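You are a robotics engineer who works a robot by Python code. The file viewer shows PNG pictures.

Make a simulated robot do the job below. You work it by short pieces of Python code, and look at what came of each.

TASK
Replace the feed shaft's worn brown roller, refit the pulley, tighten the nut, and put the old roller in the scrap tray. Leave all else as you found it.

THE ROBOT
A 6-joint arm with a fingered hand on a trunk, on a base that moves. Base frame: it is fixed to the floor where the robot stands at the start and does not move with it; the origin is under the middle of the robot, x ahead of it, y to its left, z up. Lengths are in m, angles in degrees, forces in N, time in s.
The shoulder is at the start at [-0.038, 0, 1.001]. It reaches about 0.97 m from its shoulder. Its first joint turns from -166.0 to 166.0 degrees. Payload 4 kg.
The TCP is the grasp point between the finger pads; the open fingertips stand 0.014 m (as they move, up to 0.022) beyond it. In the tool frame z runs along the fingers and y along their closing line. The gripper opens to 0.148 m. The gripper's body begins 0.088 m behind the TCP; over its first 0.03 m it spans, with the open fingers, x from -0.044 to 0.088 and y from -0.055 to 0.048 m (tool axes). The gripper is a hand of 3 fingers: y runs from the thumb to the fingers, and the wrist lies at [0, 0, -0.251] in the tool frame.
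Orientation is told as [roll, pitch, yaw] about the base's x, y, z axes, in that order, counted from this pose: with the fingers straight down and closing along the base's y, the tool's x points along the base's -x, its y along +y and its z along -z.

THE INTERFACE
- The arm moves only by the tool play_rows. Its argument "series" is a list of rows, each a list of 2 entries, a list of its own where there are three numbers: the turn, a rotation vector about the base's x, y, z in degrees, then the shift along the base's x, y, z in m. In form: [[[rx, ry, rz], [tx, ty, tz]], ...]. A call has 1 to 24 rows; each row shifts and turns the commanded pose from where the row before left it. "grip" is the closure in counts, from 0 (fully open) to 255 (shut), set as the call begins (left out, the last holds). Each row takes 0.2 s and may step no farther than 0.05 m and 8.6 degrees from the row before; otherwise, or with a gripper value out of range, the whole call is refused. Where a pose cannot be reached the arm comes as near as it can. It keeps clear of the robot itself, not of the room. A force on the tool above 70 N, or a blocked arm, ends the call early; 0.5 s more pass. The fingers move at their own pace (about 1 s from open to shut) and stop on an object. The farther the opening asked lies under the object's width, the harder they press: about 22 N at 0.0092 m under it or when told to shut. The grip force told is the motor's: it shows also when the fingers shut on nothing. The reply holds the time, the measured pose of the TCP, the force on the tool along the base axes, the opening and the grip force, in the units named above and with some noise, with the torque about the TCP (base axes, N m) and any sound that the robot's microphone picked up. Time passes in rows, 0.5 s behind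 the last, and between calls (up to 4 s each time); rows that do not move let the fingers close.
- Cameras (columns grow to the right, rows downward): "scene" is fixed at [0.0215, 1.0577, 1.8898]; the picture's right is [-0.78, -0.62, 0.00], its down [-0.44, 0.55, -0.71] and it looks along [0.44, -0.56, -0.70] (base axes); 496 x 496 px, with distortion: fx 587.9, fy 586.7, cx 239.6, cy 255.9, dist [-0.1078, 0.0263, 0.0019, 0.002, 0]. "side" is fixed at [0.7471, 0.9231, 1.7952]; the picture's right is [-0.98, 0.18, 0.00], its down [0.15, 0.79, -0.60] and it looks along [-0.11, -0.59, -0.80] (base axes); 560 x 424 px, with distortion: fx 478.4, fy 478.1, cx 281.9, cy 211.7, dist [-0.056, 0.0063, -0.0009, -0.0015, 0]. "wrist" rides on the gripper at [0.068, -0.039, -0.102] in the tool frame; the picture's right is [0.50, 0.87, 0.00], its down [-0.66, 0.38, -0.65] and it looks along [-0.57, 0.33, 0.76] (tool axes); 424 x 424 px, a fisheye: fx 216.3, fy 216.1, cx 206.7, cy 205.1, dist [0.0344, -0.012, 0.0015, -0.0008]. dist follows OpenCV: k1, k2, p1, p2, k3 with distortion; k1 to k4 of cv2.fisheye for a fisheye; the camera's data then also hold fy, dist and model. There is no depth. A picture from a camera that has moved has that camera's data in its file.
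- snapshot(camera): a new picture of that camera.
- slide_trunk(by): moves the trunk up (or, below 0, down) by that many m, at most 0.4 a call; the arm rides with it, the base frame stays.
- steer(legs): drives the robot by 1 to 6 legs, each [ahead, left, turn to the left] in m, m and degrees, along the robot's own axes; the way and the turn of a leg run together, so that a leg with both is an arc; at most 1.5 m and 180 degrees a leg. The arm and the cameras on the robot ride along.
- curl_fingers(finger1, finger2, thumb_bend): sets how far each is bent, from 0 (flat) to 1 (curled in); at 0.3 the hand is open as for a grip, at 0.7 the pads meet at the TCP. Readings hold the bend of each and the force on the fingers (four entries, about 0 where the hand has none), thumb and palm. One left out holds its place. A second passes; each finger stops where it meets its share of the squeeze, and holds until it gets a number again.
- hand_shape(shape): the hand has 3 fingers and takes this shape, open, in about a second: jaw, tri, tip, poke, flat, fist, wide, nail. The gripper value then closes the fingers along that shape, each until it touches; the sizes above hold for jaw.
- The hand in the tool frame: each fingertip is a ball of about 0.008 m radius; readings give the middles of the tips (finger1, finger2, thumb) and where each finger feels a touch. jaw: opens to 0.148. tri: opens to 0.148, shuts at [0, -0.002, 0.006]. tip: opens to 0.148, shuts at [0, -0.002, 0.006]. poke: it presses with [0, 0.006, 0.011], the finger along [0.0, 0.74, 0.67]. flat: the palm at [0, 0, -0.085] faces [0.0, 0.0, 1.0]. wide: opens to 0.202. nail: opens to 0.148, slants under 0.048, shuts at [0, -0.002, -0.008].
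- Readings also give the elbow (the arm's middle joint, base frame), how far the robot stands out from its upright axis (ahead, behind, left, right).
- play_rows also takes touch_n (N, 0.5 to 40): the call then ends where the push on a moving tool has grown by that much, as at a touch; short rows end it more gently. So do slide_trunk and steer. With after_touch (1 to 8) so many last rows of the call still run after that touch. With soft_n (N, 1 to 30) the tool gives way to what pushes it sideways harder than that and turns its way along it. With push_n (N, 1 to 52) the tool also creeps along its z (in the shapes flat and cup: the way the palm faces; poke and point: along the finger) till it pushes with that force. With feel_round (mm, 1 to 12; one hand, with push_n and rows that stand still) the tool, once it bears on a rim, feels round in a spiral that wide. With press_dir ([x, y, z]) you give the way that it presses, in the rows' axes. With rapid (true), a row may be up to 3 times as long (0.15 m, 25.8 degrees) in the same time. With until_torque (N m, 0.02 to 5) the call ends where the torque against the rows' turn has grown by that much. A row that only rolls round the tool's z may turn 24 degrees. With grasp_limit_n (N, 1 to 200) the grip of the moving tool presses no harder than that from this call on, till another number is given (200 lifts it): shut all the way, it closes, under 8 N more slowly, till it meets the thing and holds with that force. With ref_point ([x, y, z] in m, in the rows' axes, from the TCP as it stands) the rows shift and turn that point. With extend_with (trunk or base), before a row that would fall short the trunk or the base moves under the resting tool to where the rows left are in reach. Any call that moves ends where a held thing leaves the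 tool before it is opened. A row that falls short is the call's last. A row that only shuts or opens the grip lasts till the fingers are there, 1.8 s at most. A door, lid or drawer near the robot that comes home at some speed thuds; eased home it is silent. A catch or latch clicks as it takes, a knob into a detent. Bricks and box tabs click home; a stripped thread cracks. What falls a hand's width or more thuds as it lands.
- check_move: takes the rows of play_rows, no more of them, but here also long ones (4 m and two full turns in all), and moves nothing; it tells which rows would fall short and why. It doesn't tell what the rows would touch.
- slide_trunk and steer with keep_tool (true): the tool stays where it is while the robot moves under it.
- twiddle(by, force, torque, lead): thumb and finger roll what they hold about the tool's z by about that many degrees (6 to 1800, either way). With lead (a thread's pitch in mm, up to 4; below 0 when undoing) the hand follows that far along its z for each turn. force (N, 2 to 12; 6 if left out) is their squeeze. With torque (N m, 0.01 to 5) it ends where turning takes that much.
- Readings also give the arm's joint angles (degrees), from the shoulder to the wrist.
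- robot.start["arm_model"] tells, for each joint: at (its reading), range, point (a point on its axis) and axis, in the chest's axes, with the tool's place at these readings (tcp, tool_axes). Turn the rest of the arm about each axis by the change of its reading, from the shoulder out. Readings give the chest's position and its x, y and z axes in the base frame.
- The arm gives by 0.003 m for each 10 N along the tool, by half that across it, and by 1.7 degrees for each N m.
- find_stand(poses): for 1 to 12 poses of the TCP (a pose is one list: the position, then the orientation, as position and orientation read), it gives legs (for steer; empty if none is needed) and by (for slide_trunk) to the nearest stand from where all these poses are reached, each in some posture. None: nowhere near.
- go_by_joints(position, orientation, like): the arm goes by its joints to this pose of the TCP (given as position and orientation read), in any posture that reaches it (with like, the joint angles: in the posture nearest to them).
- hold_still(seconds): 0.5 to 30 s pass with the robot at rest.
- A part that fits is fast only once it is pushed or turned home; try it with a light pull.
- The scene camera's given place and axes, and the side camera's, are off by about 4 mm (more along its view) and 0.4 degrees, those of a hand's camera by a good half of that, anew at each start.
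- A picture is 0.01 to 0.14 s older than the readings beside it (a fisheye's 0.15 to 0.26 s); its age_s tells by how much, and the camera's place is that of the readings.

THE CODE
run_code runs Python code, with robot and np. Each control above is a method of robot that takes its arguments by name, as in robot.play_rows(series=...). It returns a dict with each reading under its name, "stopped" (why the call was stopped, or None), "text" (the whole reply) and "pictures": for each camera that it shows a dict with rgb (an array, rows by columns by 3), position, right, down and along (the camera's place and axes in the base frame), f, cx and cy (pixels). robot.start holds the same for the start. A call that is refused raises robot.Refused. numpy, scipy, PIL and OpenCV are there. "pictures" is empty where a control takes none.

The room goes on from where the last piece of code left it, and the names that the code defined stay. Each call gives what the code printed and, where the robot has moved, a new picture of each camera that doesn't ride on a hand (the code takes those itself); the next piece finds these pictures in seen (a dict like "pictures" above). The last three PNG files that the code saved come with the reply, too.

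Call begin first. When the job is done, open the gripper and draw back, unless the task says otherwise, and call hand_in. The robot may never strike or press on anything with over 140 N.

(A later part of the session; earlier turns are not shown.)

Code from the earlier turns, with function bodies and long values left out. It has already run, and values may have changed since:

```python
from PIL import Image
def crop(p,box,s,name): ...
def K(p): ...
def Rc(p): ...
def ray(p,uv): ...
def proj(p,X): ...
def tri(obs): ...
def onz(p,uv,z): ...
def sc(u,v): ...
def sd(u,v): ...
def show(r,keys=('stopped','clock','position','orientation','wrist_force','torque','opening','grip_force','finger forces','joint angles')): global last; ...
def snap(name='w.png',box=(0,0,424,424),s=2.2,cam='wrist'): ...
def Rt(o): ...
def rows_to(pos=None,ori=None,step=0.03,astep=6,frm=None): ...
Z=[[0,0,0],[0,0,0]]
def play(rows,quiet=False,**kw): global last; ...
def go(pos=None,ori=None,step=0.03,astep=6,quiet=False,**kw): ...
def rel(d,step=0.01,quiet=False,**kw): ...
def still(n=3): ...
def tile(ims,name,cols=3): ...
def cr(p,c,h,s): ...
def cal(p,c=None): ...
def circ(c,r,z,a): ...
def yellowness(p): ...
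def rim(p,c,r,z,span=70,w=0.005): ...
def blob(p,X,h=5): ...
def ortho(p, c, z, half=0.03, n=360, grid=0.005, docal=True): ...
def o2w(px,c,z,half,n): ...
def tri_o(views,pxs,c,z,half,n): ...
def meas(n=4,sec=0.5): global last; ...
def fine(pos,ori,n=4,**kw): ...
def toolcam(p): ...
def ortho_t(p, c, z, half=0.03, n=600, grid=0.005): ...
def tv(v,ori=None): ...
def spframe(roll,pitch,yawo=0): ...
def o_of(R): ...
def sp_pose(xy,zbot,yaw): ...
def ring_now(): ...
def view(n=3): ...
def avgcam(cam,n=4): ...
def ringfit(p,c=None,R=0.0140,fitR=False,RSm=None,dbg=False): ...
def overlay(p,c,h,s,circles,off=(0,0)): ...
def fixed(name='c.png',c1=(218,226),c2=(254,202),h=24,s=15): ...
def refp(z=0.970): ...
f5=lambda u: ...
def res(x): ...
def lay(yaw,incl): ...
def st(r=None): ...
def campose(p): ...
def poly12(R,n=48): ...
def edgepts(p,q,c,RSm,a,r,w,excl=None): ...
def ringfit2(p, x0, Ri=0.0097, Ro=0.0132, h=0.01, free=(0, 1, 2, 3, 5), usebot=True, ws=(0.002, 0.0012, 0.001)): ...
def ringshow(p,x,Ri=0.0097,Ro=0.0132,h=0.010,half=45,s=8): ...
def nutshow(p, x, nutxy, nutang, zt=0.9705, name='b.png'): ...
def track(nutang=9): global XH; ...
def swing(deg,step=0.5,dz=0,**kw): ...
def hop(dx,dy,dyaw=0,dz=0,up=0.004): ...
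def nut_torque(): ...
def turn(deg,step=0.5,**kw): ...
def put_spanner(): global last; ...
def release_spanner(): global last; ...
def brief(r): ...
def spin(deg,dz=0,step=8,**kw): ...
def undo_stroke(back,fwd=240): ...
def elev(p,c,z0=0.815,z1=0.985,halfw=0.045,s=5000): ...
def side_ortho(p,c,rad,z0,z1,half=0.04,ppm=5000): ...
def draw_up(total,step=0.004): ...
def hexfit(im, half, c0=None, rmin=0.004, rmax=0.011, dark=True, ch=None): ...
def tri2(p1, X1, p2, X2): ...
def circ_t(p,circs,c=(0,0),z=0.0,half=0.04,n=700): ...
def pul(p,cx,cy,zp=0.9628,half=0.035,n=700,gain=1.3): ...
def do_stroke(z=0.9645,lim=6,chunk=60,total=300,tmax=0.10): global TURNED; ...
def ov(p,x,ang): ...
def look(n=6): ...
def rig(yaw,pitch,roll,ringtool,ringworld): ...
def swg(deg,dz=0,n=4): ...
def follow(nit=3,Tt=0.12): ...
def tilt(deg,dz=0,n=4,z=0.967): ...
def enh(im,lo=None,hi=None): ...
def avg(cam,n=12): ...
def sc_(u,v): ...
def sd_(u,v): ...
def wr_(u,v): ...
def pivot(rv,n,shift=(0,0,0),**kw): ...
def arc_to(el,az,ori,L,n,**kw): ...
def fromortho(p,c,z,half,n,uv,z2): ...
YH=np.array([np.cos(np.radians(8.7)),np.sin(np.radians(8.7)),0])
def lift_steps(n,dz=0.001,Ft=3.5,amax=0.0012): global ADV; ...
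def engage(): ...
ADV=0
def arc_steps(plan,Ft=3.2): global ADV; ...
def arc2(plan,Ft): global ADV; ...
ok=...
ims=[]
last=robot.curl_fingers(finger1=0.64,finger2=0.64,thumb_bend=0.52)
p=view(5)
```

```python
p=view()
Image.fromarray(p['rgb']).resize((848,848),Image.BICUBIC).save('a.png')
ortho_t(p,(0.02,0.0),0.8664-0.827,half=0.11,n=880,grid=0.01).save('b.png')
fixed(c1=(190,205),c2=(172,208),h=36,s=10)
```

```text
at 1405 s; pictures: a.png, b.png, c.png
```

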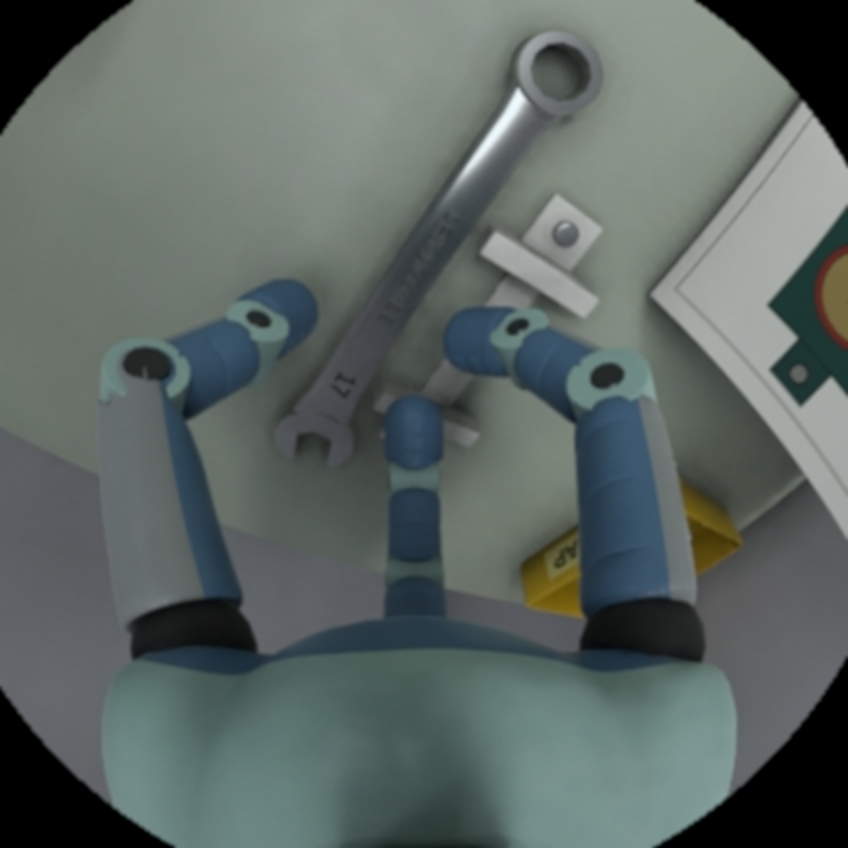

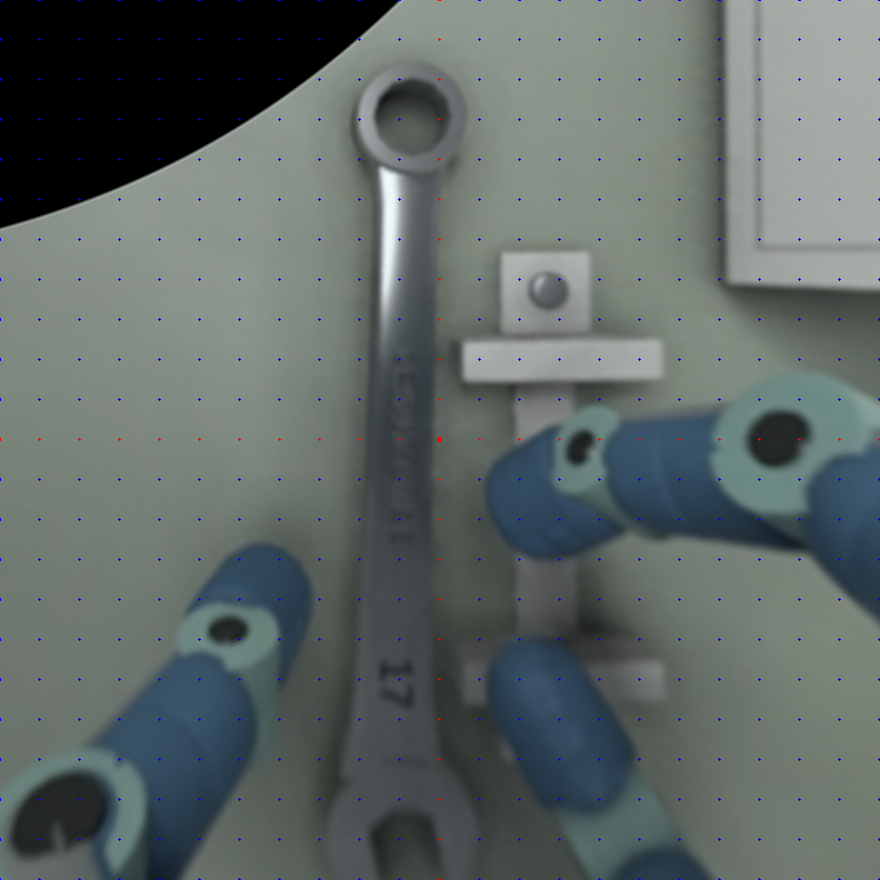

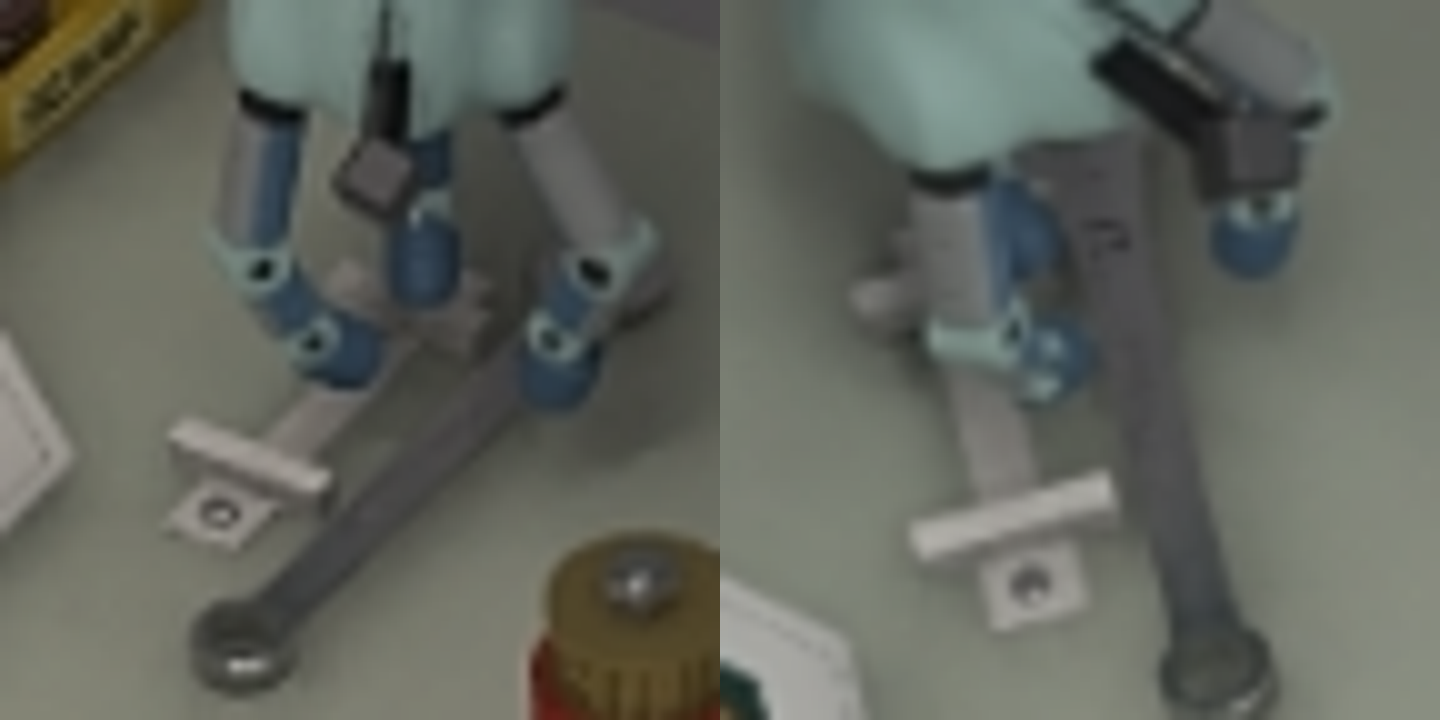

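```python
r=go([0.8799,0.1526,0.846],step=0.005,touch_n=2.5,quiet=True); st(still(3))
r=go([0.8799,0.1526,0.8375],step=0.002,touch_n=2.5,quiet=True); print(r['stopped']); st(still(3))
p=view()
Image.fromarray(p['rgb']).resize((848,848),Image.BICUBIC).save('a.png')
fixed(c1=(190,205),c2=(172,208),h=36,s=10)
```

```text
pos [0.8808, 0.153, 0.8463] ori [0.3, -0.2, -81.3] F [-0.08, 0.32, -0.3] T [0.02, 0.02, 0.04] op 0.0387 ff [0.0, 0.1, 0.1, 0.0, 0.0, 0.0] touch None stop None
None
pos [0.88, 0.1513, 0.8375] ori [0.3, 0.0, -81.3] F [0.09, -0.06, -0.01] T [0.01, 0.02, -0.04] op 0.0387 ff [0.0, 0.0, 0.0, 0.1, 0.0, 0.0] touch None stop None
at 1410 s; pictures: scene, side, a.png, c.png
```

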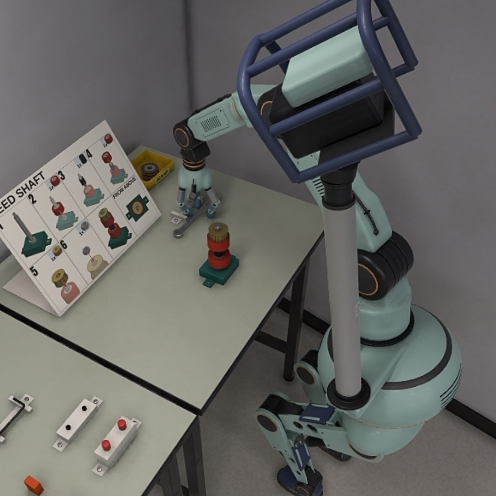

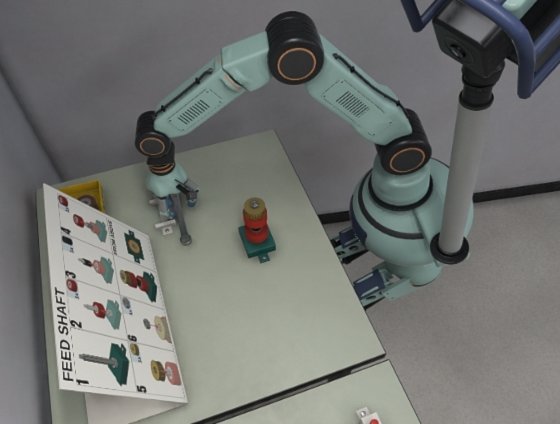

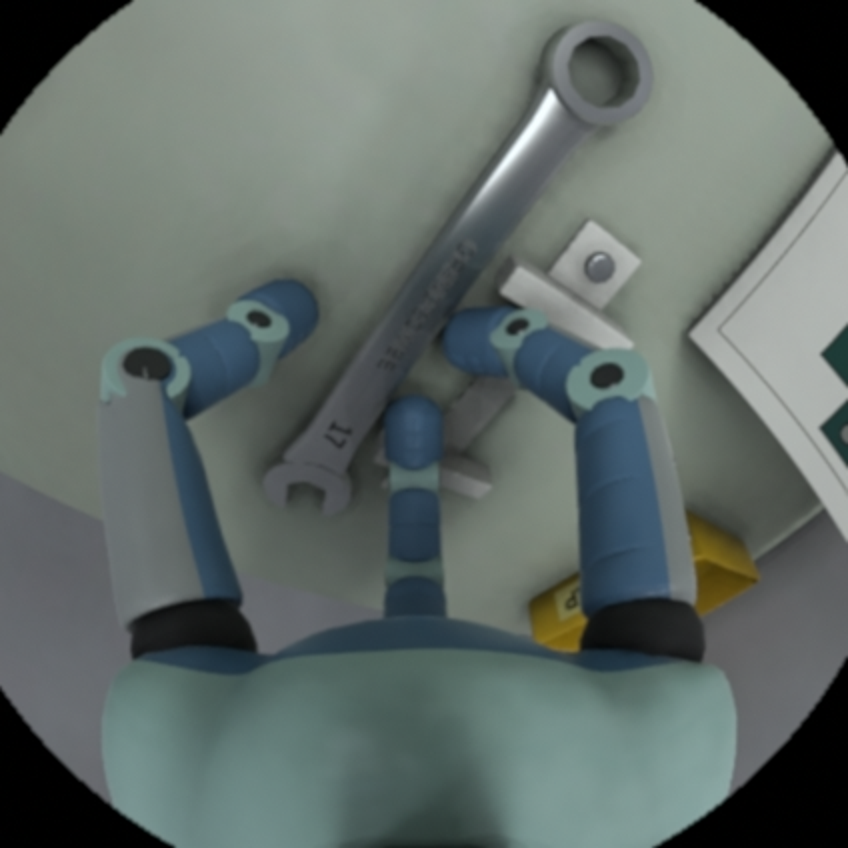

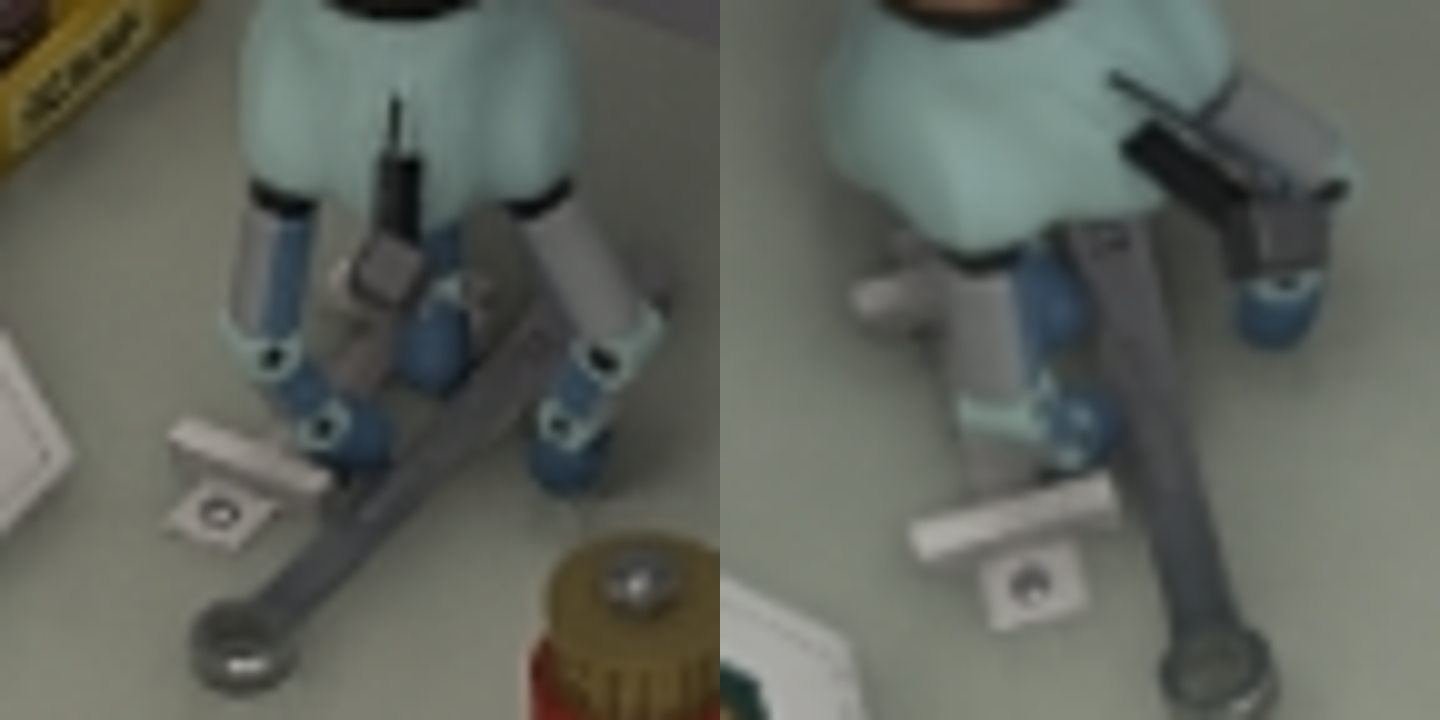

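```python
YH=np.array([0.988,0.151,0]); XHd=np.array([-0.151,0.988,0])
rel([0,0,-0.001],quiet=True,touch_n=2.5)
r=rel(-YH*0.012,step=0.002,touch_n=4,quiet=True); print(r['stopped']); st(still(3))
p=view(); a=ortho_t(p,(0.02,0.0),last['position'][2]-0.827,half=0.11,n=660,grid=0.01)
r=rel(-YH*0.023,step=0.002,touch_n=4,quiet=True); print(r['stopped']); st(still(3))
p=view(); b=ortho_t(p,(0.02,0.0),last['position'][2]-0.827,half=0.11,n=660,grid=0.01)
tile([a,b],'b.png',2)
```

```text
None
pos [0.8672, 0.1497, 0.837] ori [0.4, 0.0, -81.3] F [0.18, 0.36, 0.42] T [0.02, -0.02, -0.01] op 0.0386 ff [0.4, 0.2, 0.0, 0.1, 0.1, 0.0] touch None stop None
None
pos [0.844, 0.1465, 0.8364] ori [0.3, -0.1, -81.3] F [0.29, -0.01, -0.21] T [0.01, -0.02, 0.0] op 0.0386 ff [0.2, 0.0, 0.1, 0.0, 0.0, 0.0] touch [[0.0166, 0.0031, 0.0104], None, None] stop None
at 1416 s; pictures: scene, side, b.png
```

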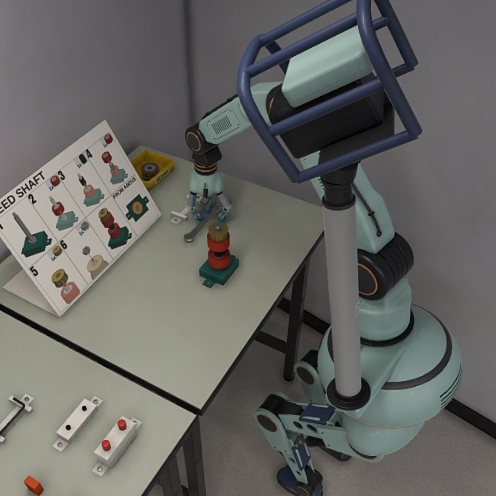

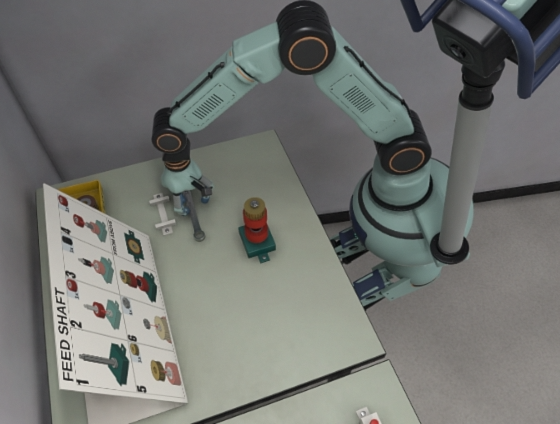

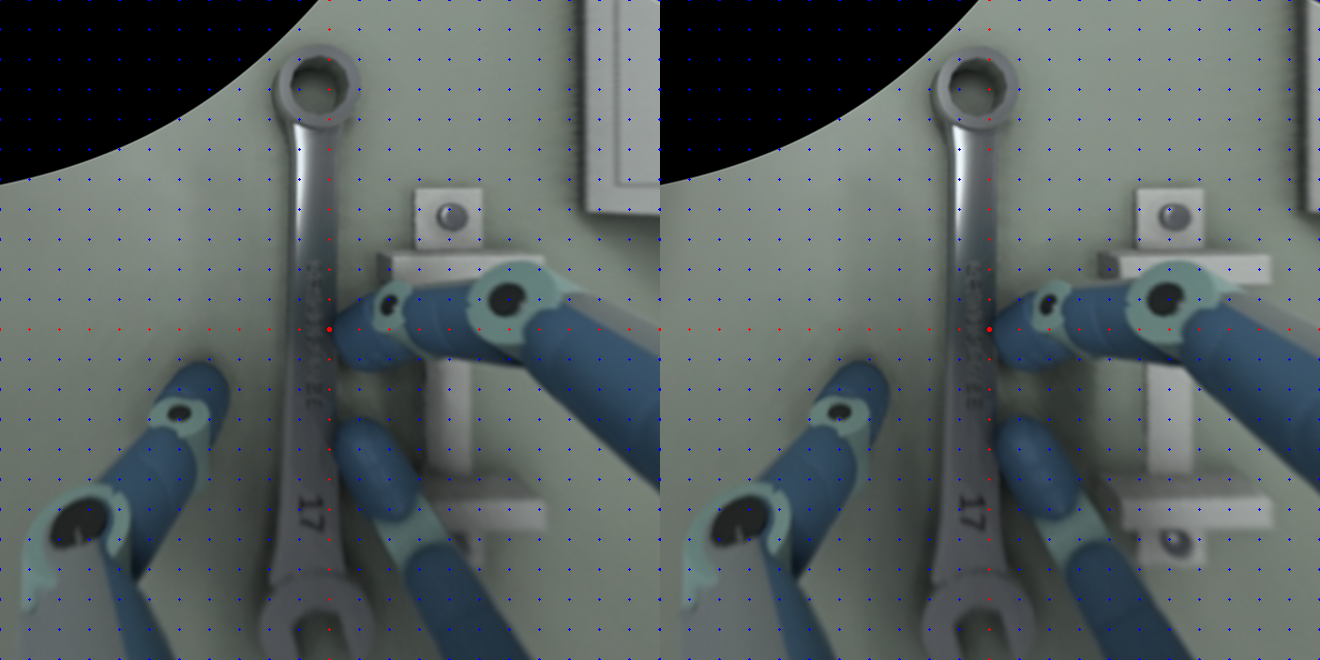

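```python
rel(YH*0.004,step=0.002,quiet=True)
rel([0,0,0.035],step=0.005,quiet=True); st(still(2))
last=robot.hand_shape(shape='nail'); st()
r=play([Z]*6,grip=186,quiet=True); st(); print(last['fingertips'])
p=view(4)
ortho_t(p,(0.02,0.0),last['position'][2]-0.827,half=0.11,n=880,grid=0.01).save('b.png')
```

```text
pos [0.8488, 0.1483, 0.8715] ori [0.4, -0.1, -81.3] F [0.08, 0.28, 0.13] T [0.0, 0.0, -0.01] op 0.0384 ff [0.0, 0.1, 0.0, 0.0, 0.0, 0.0] touch None stop None
pos [0.8488, 0.1483, 0.8715] ori [0.4, -0.1, -81.3] F [0.2, -0.5, 0.0] T [0.02, -0.01, 0.0] op 0.1388 ff [0.0, 0.0, 0.0, 0.0, 0.0, 0.0] touch None stop None
pos [0.8488, 0.1483, 0.8715] ori [0.4, -0.1, -81.3] F [0.08, -0.02, 0.1] T [0.0, -0.01, 0.0] op 0.0394 ff [0.0, 0.1, 0.1, 0.1, 0.0, 0.1] touch None stop None
[[0.0242, 0.0144, -0.0081], [-0.0244, 0.0144, -0.0088], [0.0003, -0.0281, -0.008]]
at 1424 s; pictures: scene, side, b.png
```

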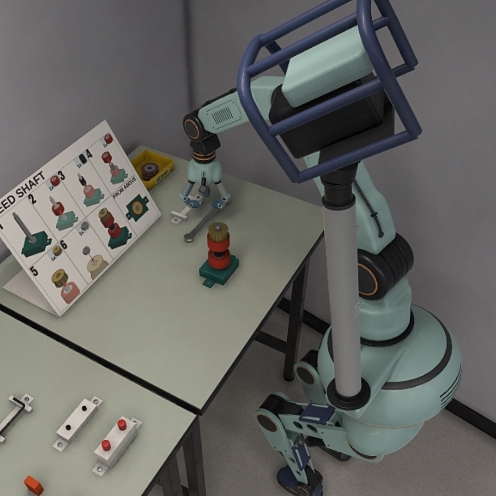

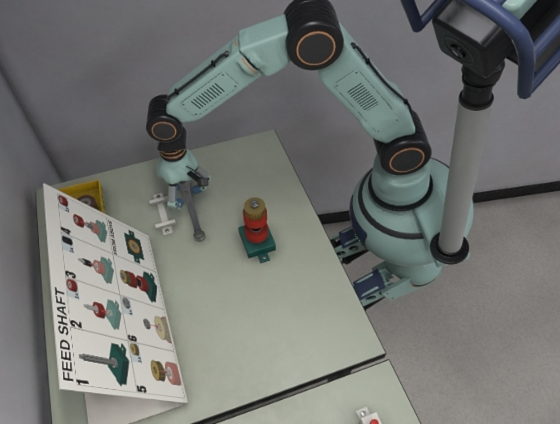

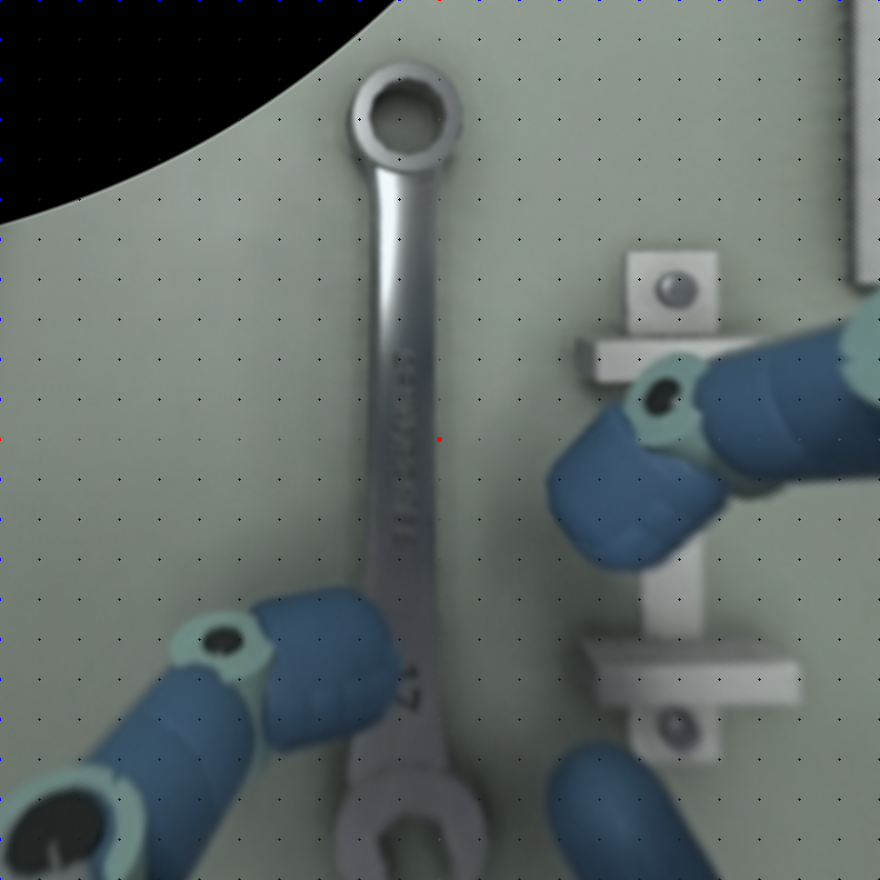

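```python
rel(tv([0.001,-0.003,0])+[0,0,-0.03],step=0.006,quiet=True); st(still(3))
p=view(3); a=ortho_t(p,(0.02,0.0),last['position'][2]-0.827,half=0.11,n=660,grid=0.01)
r=rel([0,0,-0.026],step=0.002,touch_n=2.5,quiet=True); print(r['stopped']); st(still(3))
p=view(3); b=ortho_t(p,(0.02,0.0),last['position'][2]-0.827,half=0.11,n=660,grid=0.01)
tile([a,b],'b.png',2)
fixed(c1=(197,205),c2=(180,208),h=36,s=10)
```

```text
pos [0.8448, 0.1491, 0.8422] ori [0.4, -0.1, -81.3] F [-0.04, 0.05, 0.2] T [-0.03, 0.01, 0.04] op 0.0394 ff [0.0, 0.0, 0.1, 0.2, 0.0, 0.0] touch None stop None
{'stopped': "stopped in row 13: the force on the tool changed by as much as was asked; the commanded pose now lies on the row's line, as far along as the tool got", 'clock': 1428.8, 'position': [0.8443, 0.148, 0.8206], 'orientation': [0.4, -0.1, -81.3], 'wrist_force': [0.2, 0.0, 2.1], 'torque': [0.09, 0.01, 0.0], 'opening': 0.0404, 'grip_force': 0.2, 'finger forces': [1.1, 0.0, 0.0, 0.0, 0.9, 0.0], 'joint angles': [4.7, 23.7, 0.0, 99.6, 1.3, 45.2, -14.3]}
stopped in row 13: the force on the tool changed by as much as was asked; the commanded pose now lies on the row's line, as far along as the tool got
pos [0.8443, 0.148, 0.8206] ori [0.4, -0.1, -81.3] F [-0.43, 0.19, 2.12] T [0.02, 0.0, 0.0] op 0.0401 ff [1.3, 0.0, 0.1, 0.0, 0.5, 0.1] touch [[0.0207, 0.0102, -0.0003], None, [0.0004, -0.0285, -0.0003]] stop None
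at 1430 s; pictures: scene, side, b.png, c.png
```

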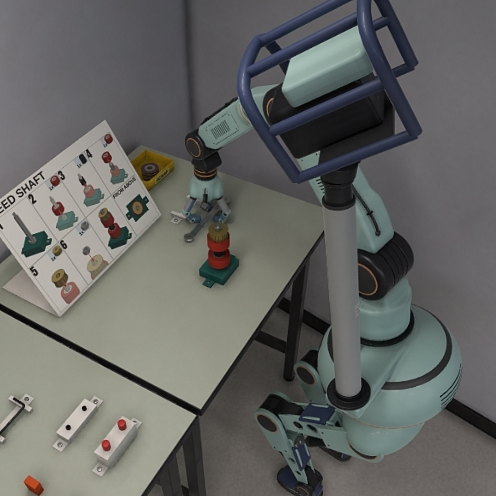

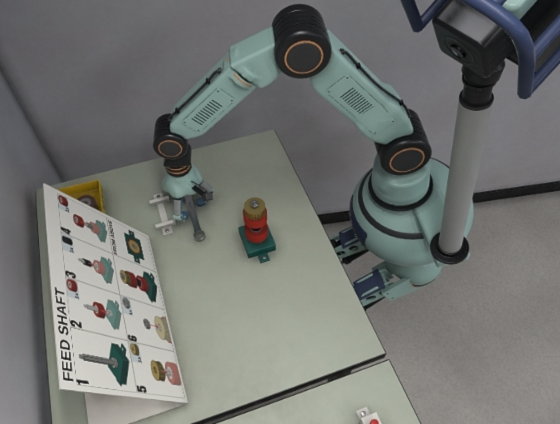

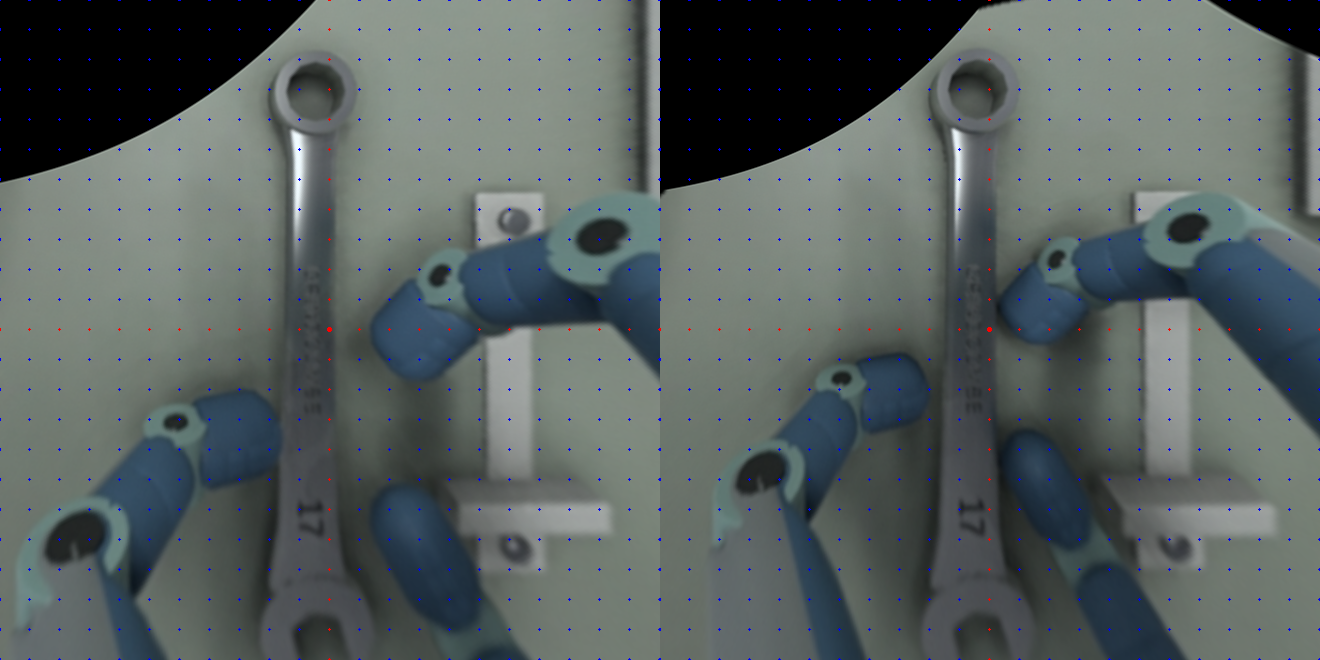

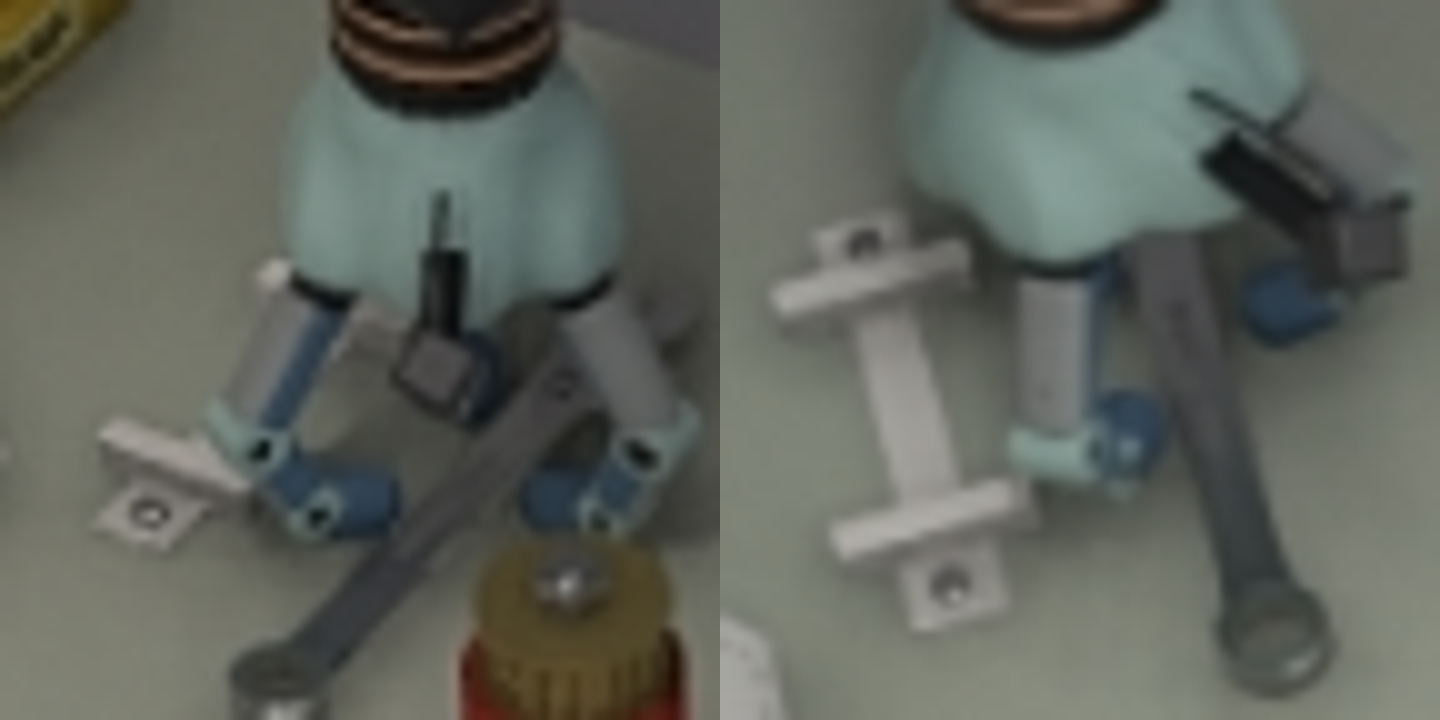

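```python
play([Z]*5,push_n=3,quiet=True); st()
play([Z]*12,grip=255,grasp_limit_n=12,push_n=3,quiet=True); st(); print(last['fingertips'],last['grip_force'])
rel([0,0,0.008],step=0.001,quiet=True); st(still(4)); print(last['fingertips'],last['grip_force'])
p=view(3); b=ortho_t(p,(0.02,0.0),-0.006,half=0.11,n=660,grid=0.01)
b.save('b.png')
fixed(c1=(197,205),c2=(180,208),h=36,s=10)
```

```text
pos [0.8443, 0.148, 0.8203] ori [0.4, -0.1, -81.3] F [0.1, 0.08, 2.23] T [-0.01, 0.02, -0.01] op 0.0406 ff [1.7, 0.1, 0.0, 0.0, 1.3, 0.0] touch [[0.0217, 0.0085, 0.0], None, [-0.0005, -0.0286, -0.0009]] stop None
pos [0.8454, 0.1488, 0.8209] ori [0.3, -0.1, -81.3] F [0.35, 0.17, 3.66] T [0.02, 0.07, 0.01] op 0.0127 ff [11.0, 10.7, 0.0, 0.0, 10.2, 0.0] touch [[0.003, 0.0022, -0.0051], [-0.0032, 0.0019, -0.005], [0.0001, -0.0181, -0.0052]] stop None
[[0.006, 0.0048, -0.0094], [-0.0059, 0.0049, -0.0092], [0.0001, -0.0225, -0.0086]] 5.0
pos [0.8453, 0.1481, 0.828] ori [0.4, -0.1, -81.3] F [-0.32, 0.09, -1.56] T [-0.01, -0.02, 0.01] op 0.0117 ff [0.0, 0.1, 0.0, 0.0, 9.0, 0.0] touch [None, None, [-0.0012, -0.0176, -0.002]] stop None
[[0.006, 0.0048, -0.0094], [-0.0059, 0.0049, -0.0092], [-0.0001, -0.023, -0.0082]] 5.1
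at 1437 s; pictures: scene, side, b.png, c.png
```

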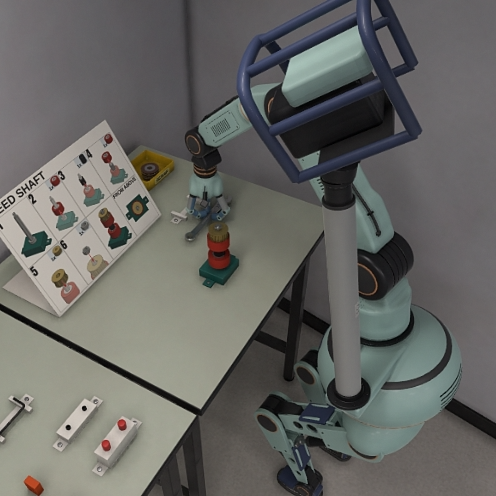

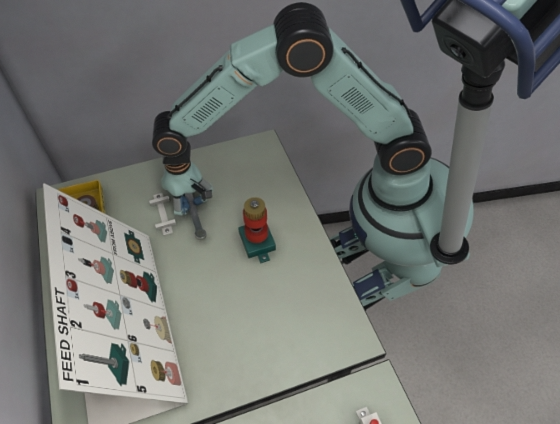

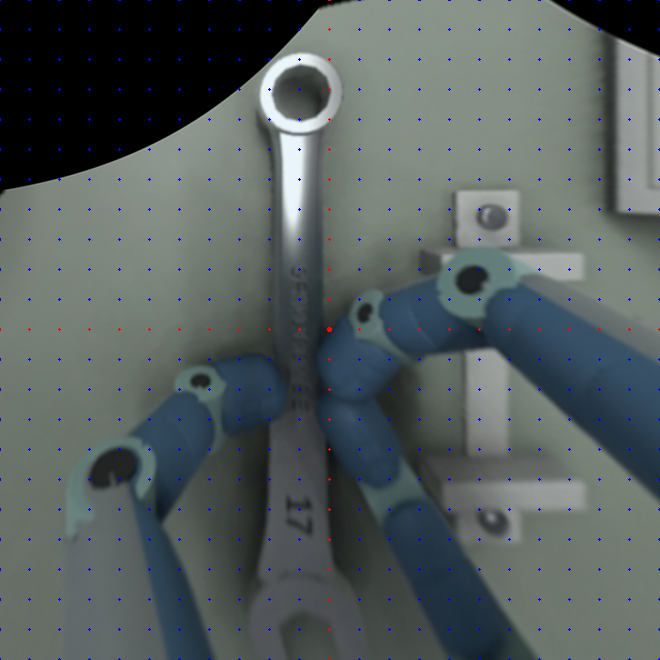

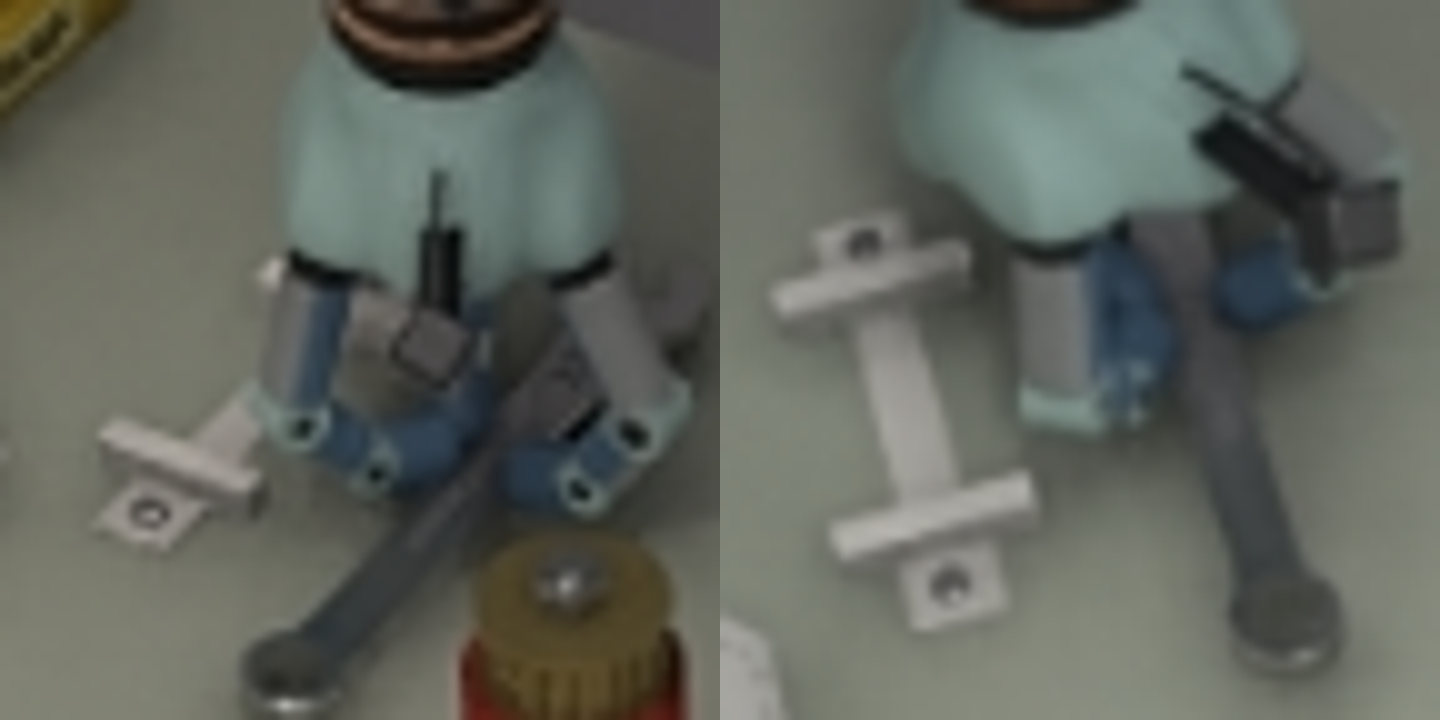

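```python
rel([0,0,0.016],step=0.001,quiet=True); st(still(4)); print(last['fingertips'],last['grip_force'])
p=view(3); b=ortho_t(p,(0.02,0.0),-0.006,half=0.11,n=660,grid=0.01)
a=ortho(p,[0.88,0.17],0.831,0.11,660,0.01)
tile([b,a],'b.png',2)
fixed(c1=(197,205),c2=(180,208),h=45,s=8)
```

```text
pos [0.8464, 0.1463, 0.8434] ori [0.4, -0.1, -81.3] F [-0.04, 0.15, -1.27] T [0.01, -0.01, 0.04] op 0.0117 ff [0.0, 0.0, 0.0, 0.1, 9.0, 0.0] touch [None, None, [-0.0013, -0.0173, -0.0015]] stop None
[[0.006, 0.0048, -0.0094], [-0.0059, 0.0049, -0.0092], [-0.0001, -0.023, -0.0082]] 5.2
at 1441 s; pictures: scene, side, b.png, c.png
```

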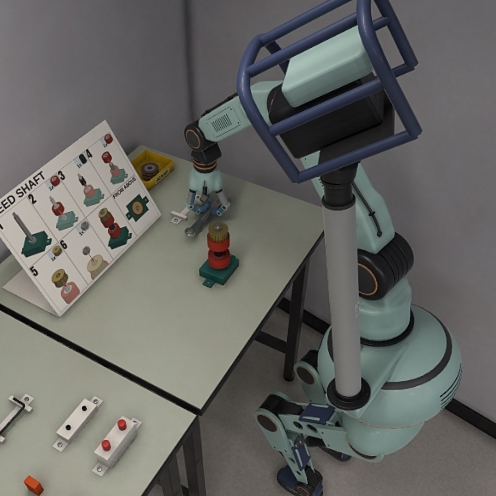

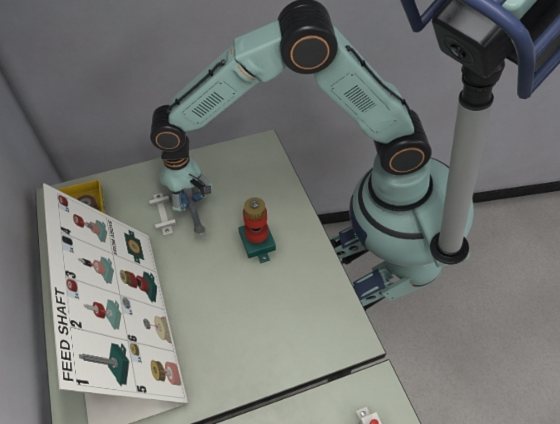

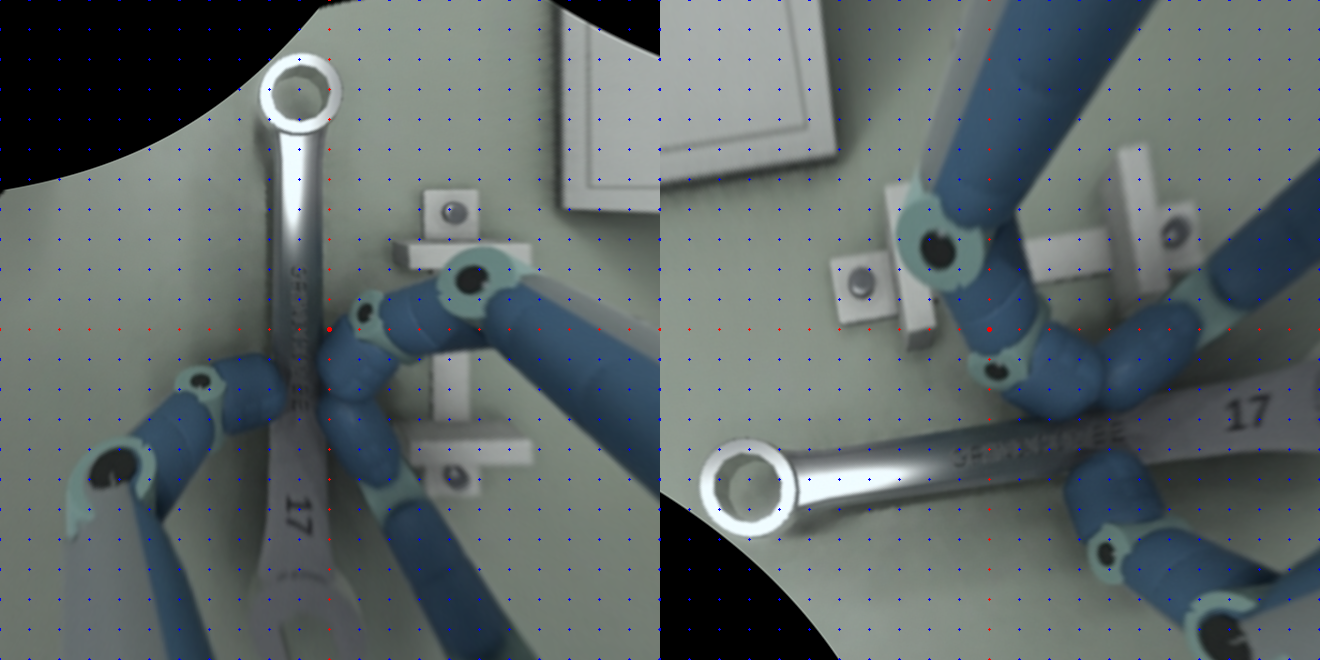

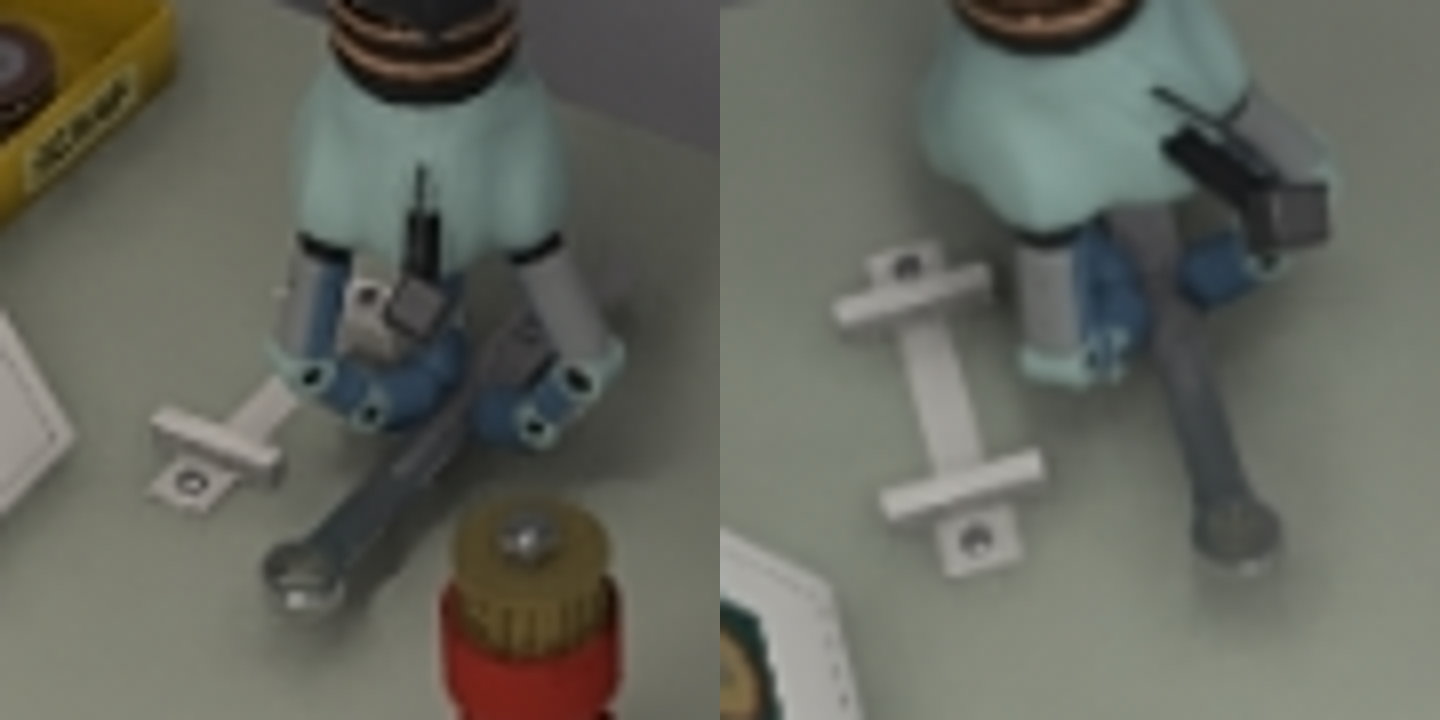

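```python
r=go([0.9195,0.154,0.845],step=0.003,touch_n=2,quiet=True); st(still(4)); print(last['fingertips'],last['grip_force'])
p=view(3); b=ortho_t(p,(0.02,0.0),-0.006,half=0.11,n=660,grid=0.01)
a=ortho_t(p,(0.02,0.0),last['position'][2]-0.831,half=0.11,n=660,grid=0.01)
tile([b,a],'b.png',2)
fixed(c1=(190,205),c2=(172,208),h=45,s=8)
```

```text
pos [0.9207, 0.1558, 0.847] ori [0.4, -0.1, -81.4] F [-0.14, -0.11, -1.44] T [-0.01, -0.03, -0.02] op 0.0116 ff [0.0, 0.1, 0.0, 0.1, 9.9, 0.0] touch [None, None, [-0.0005, -0.0175, -0.0022]] stop None
[[0.006, 0.0048, -0.0094], [-0.0059, 0.0049, -0.0092], [-0.0001, -0.023, -0.0082]] 5.0
at 1448 s; pictures: scene, side, b.png, c.png
```

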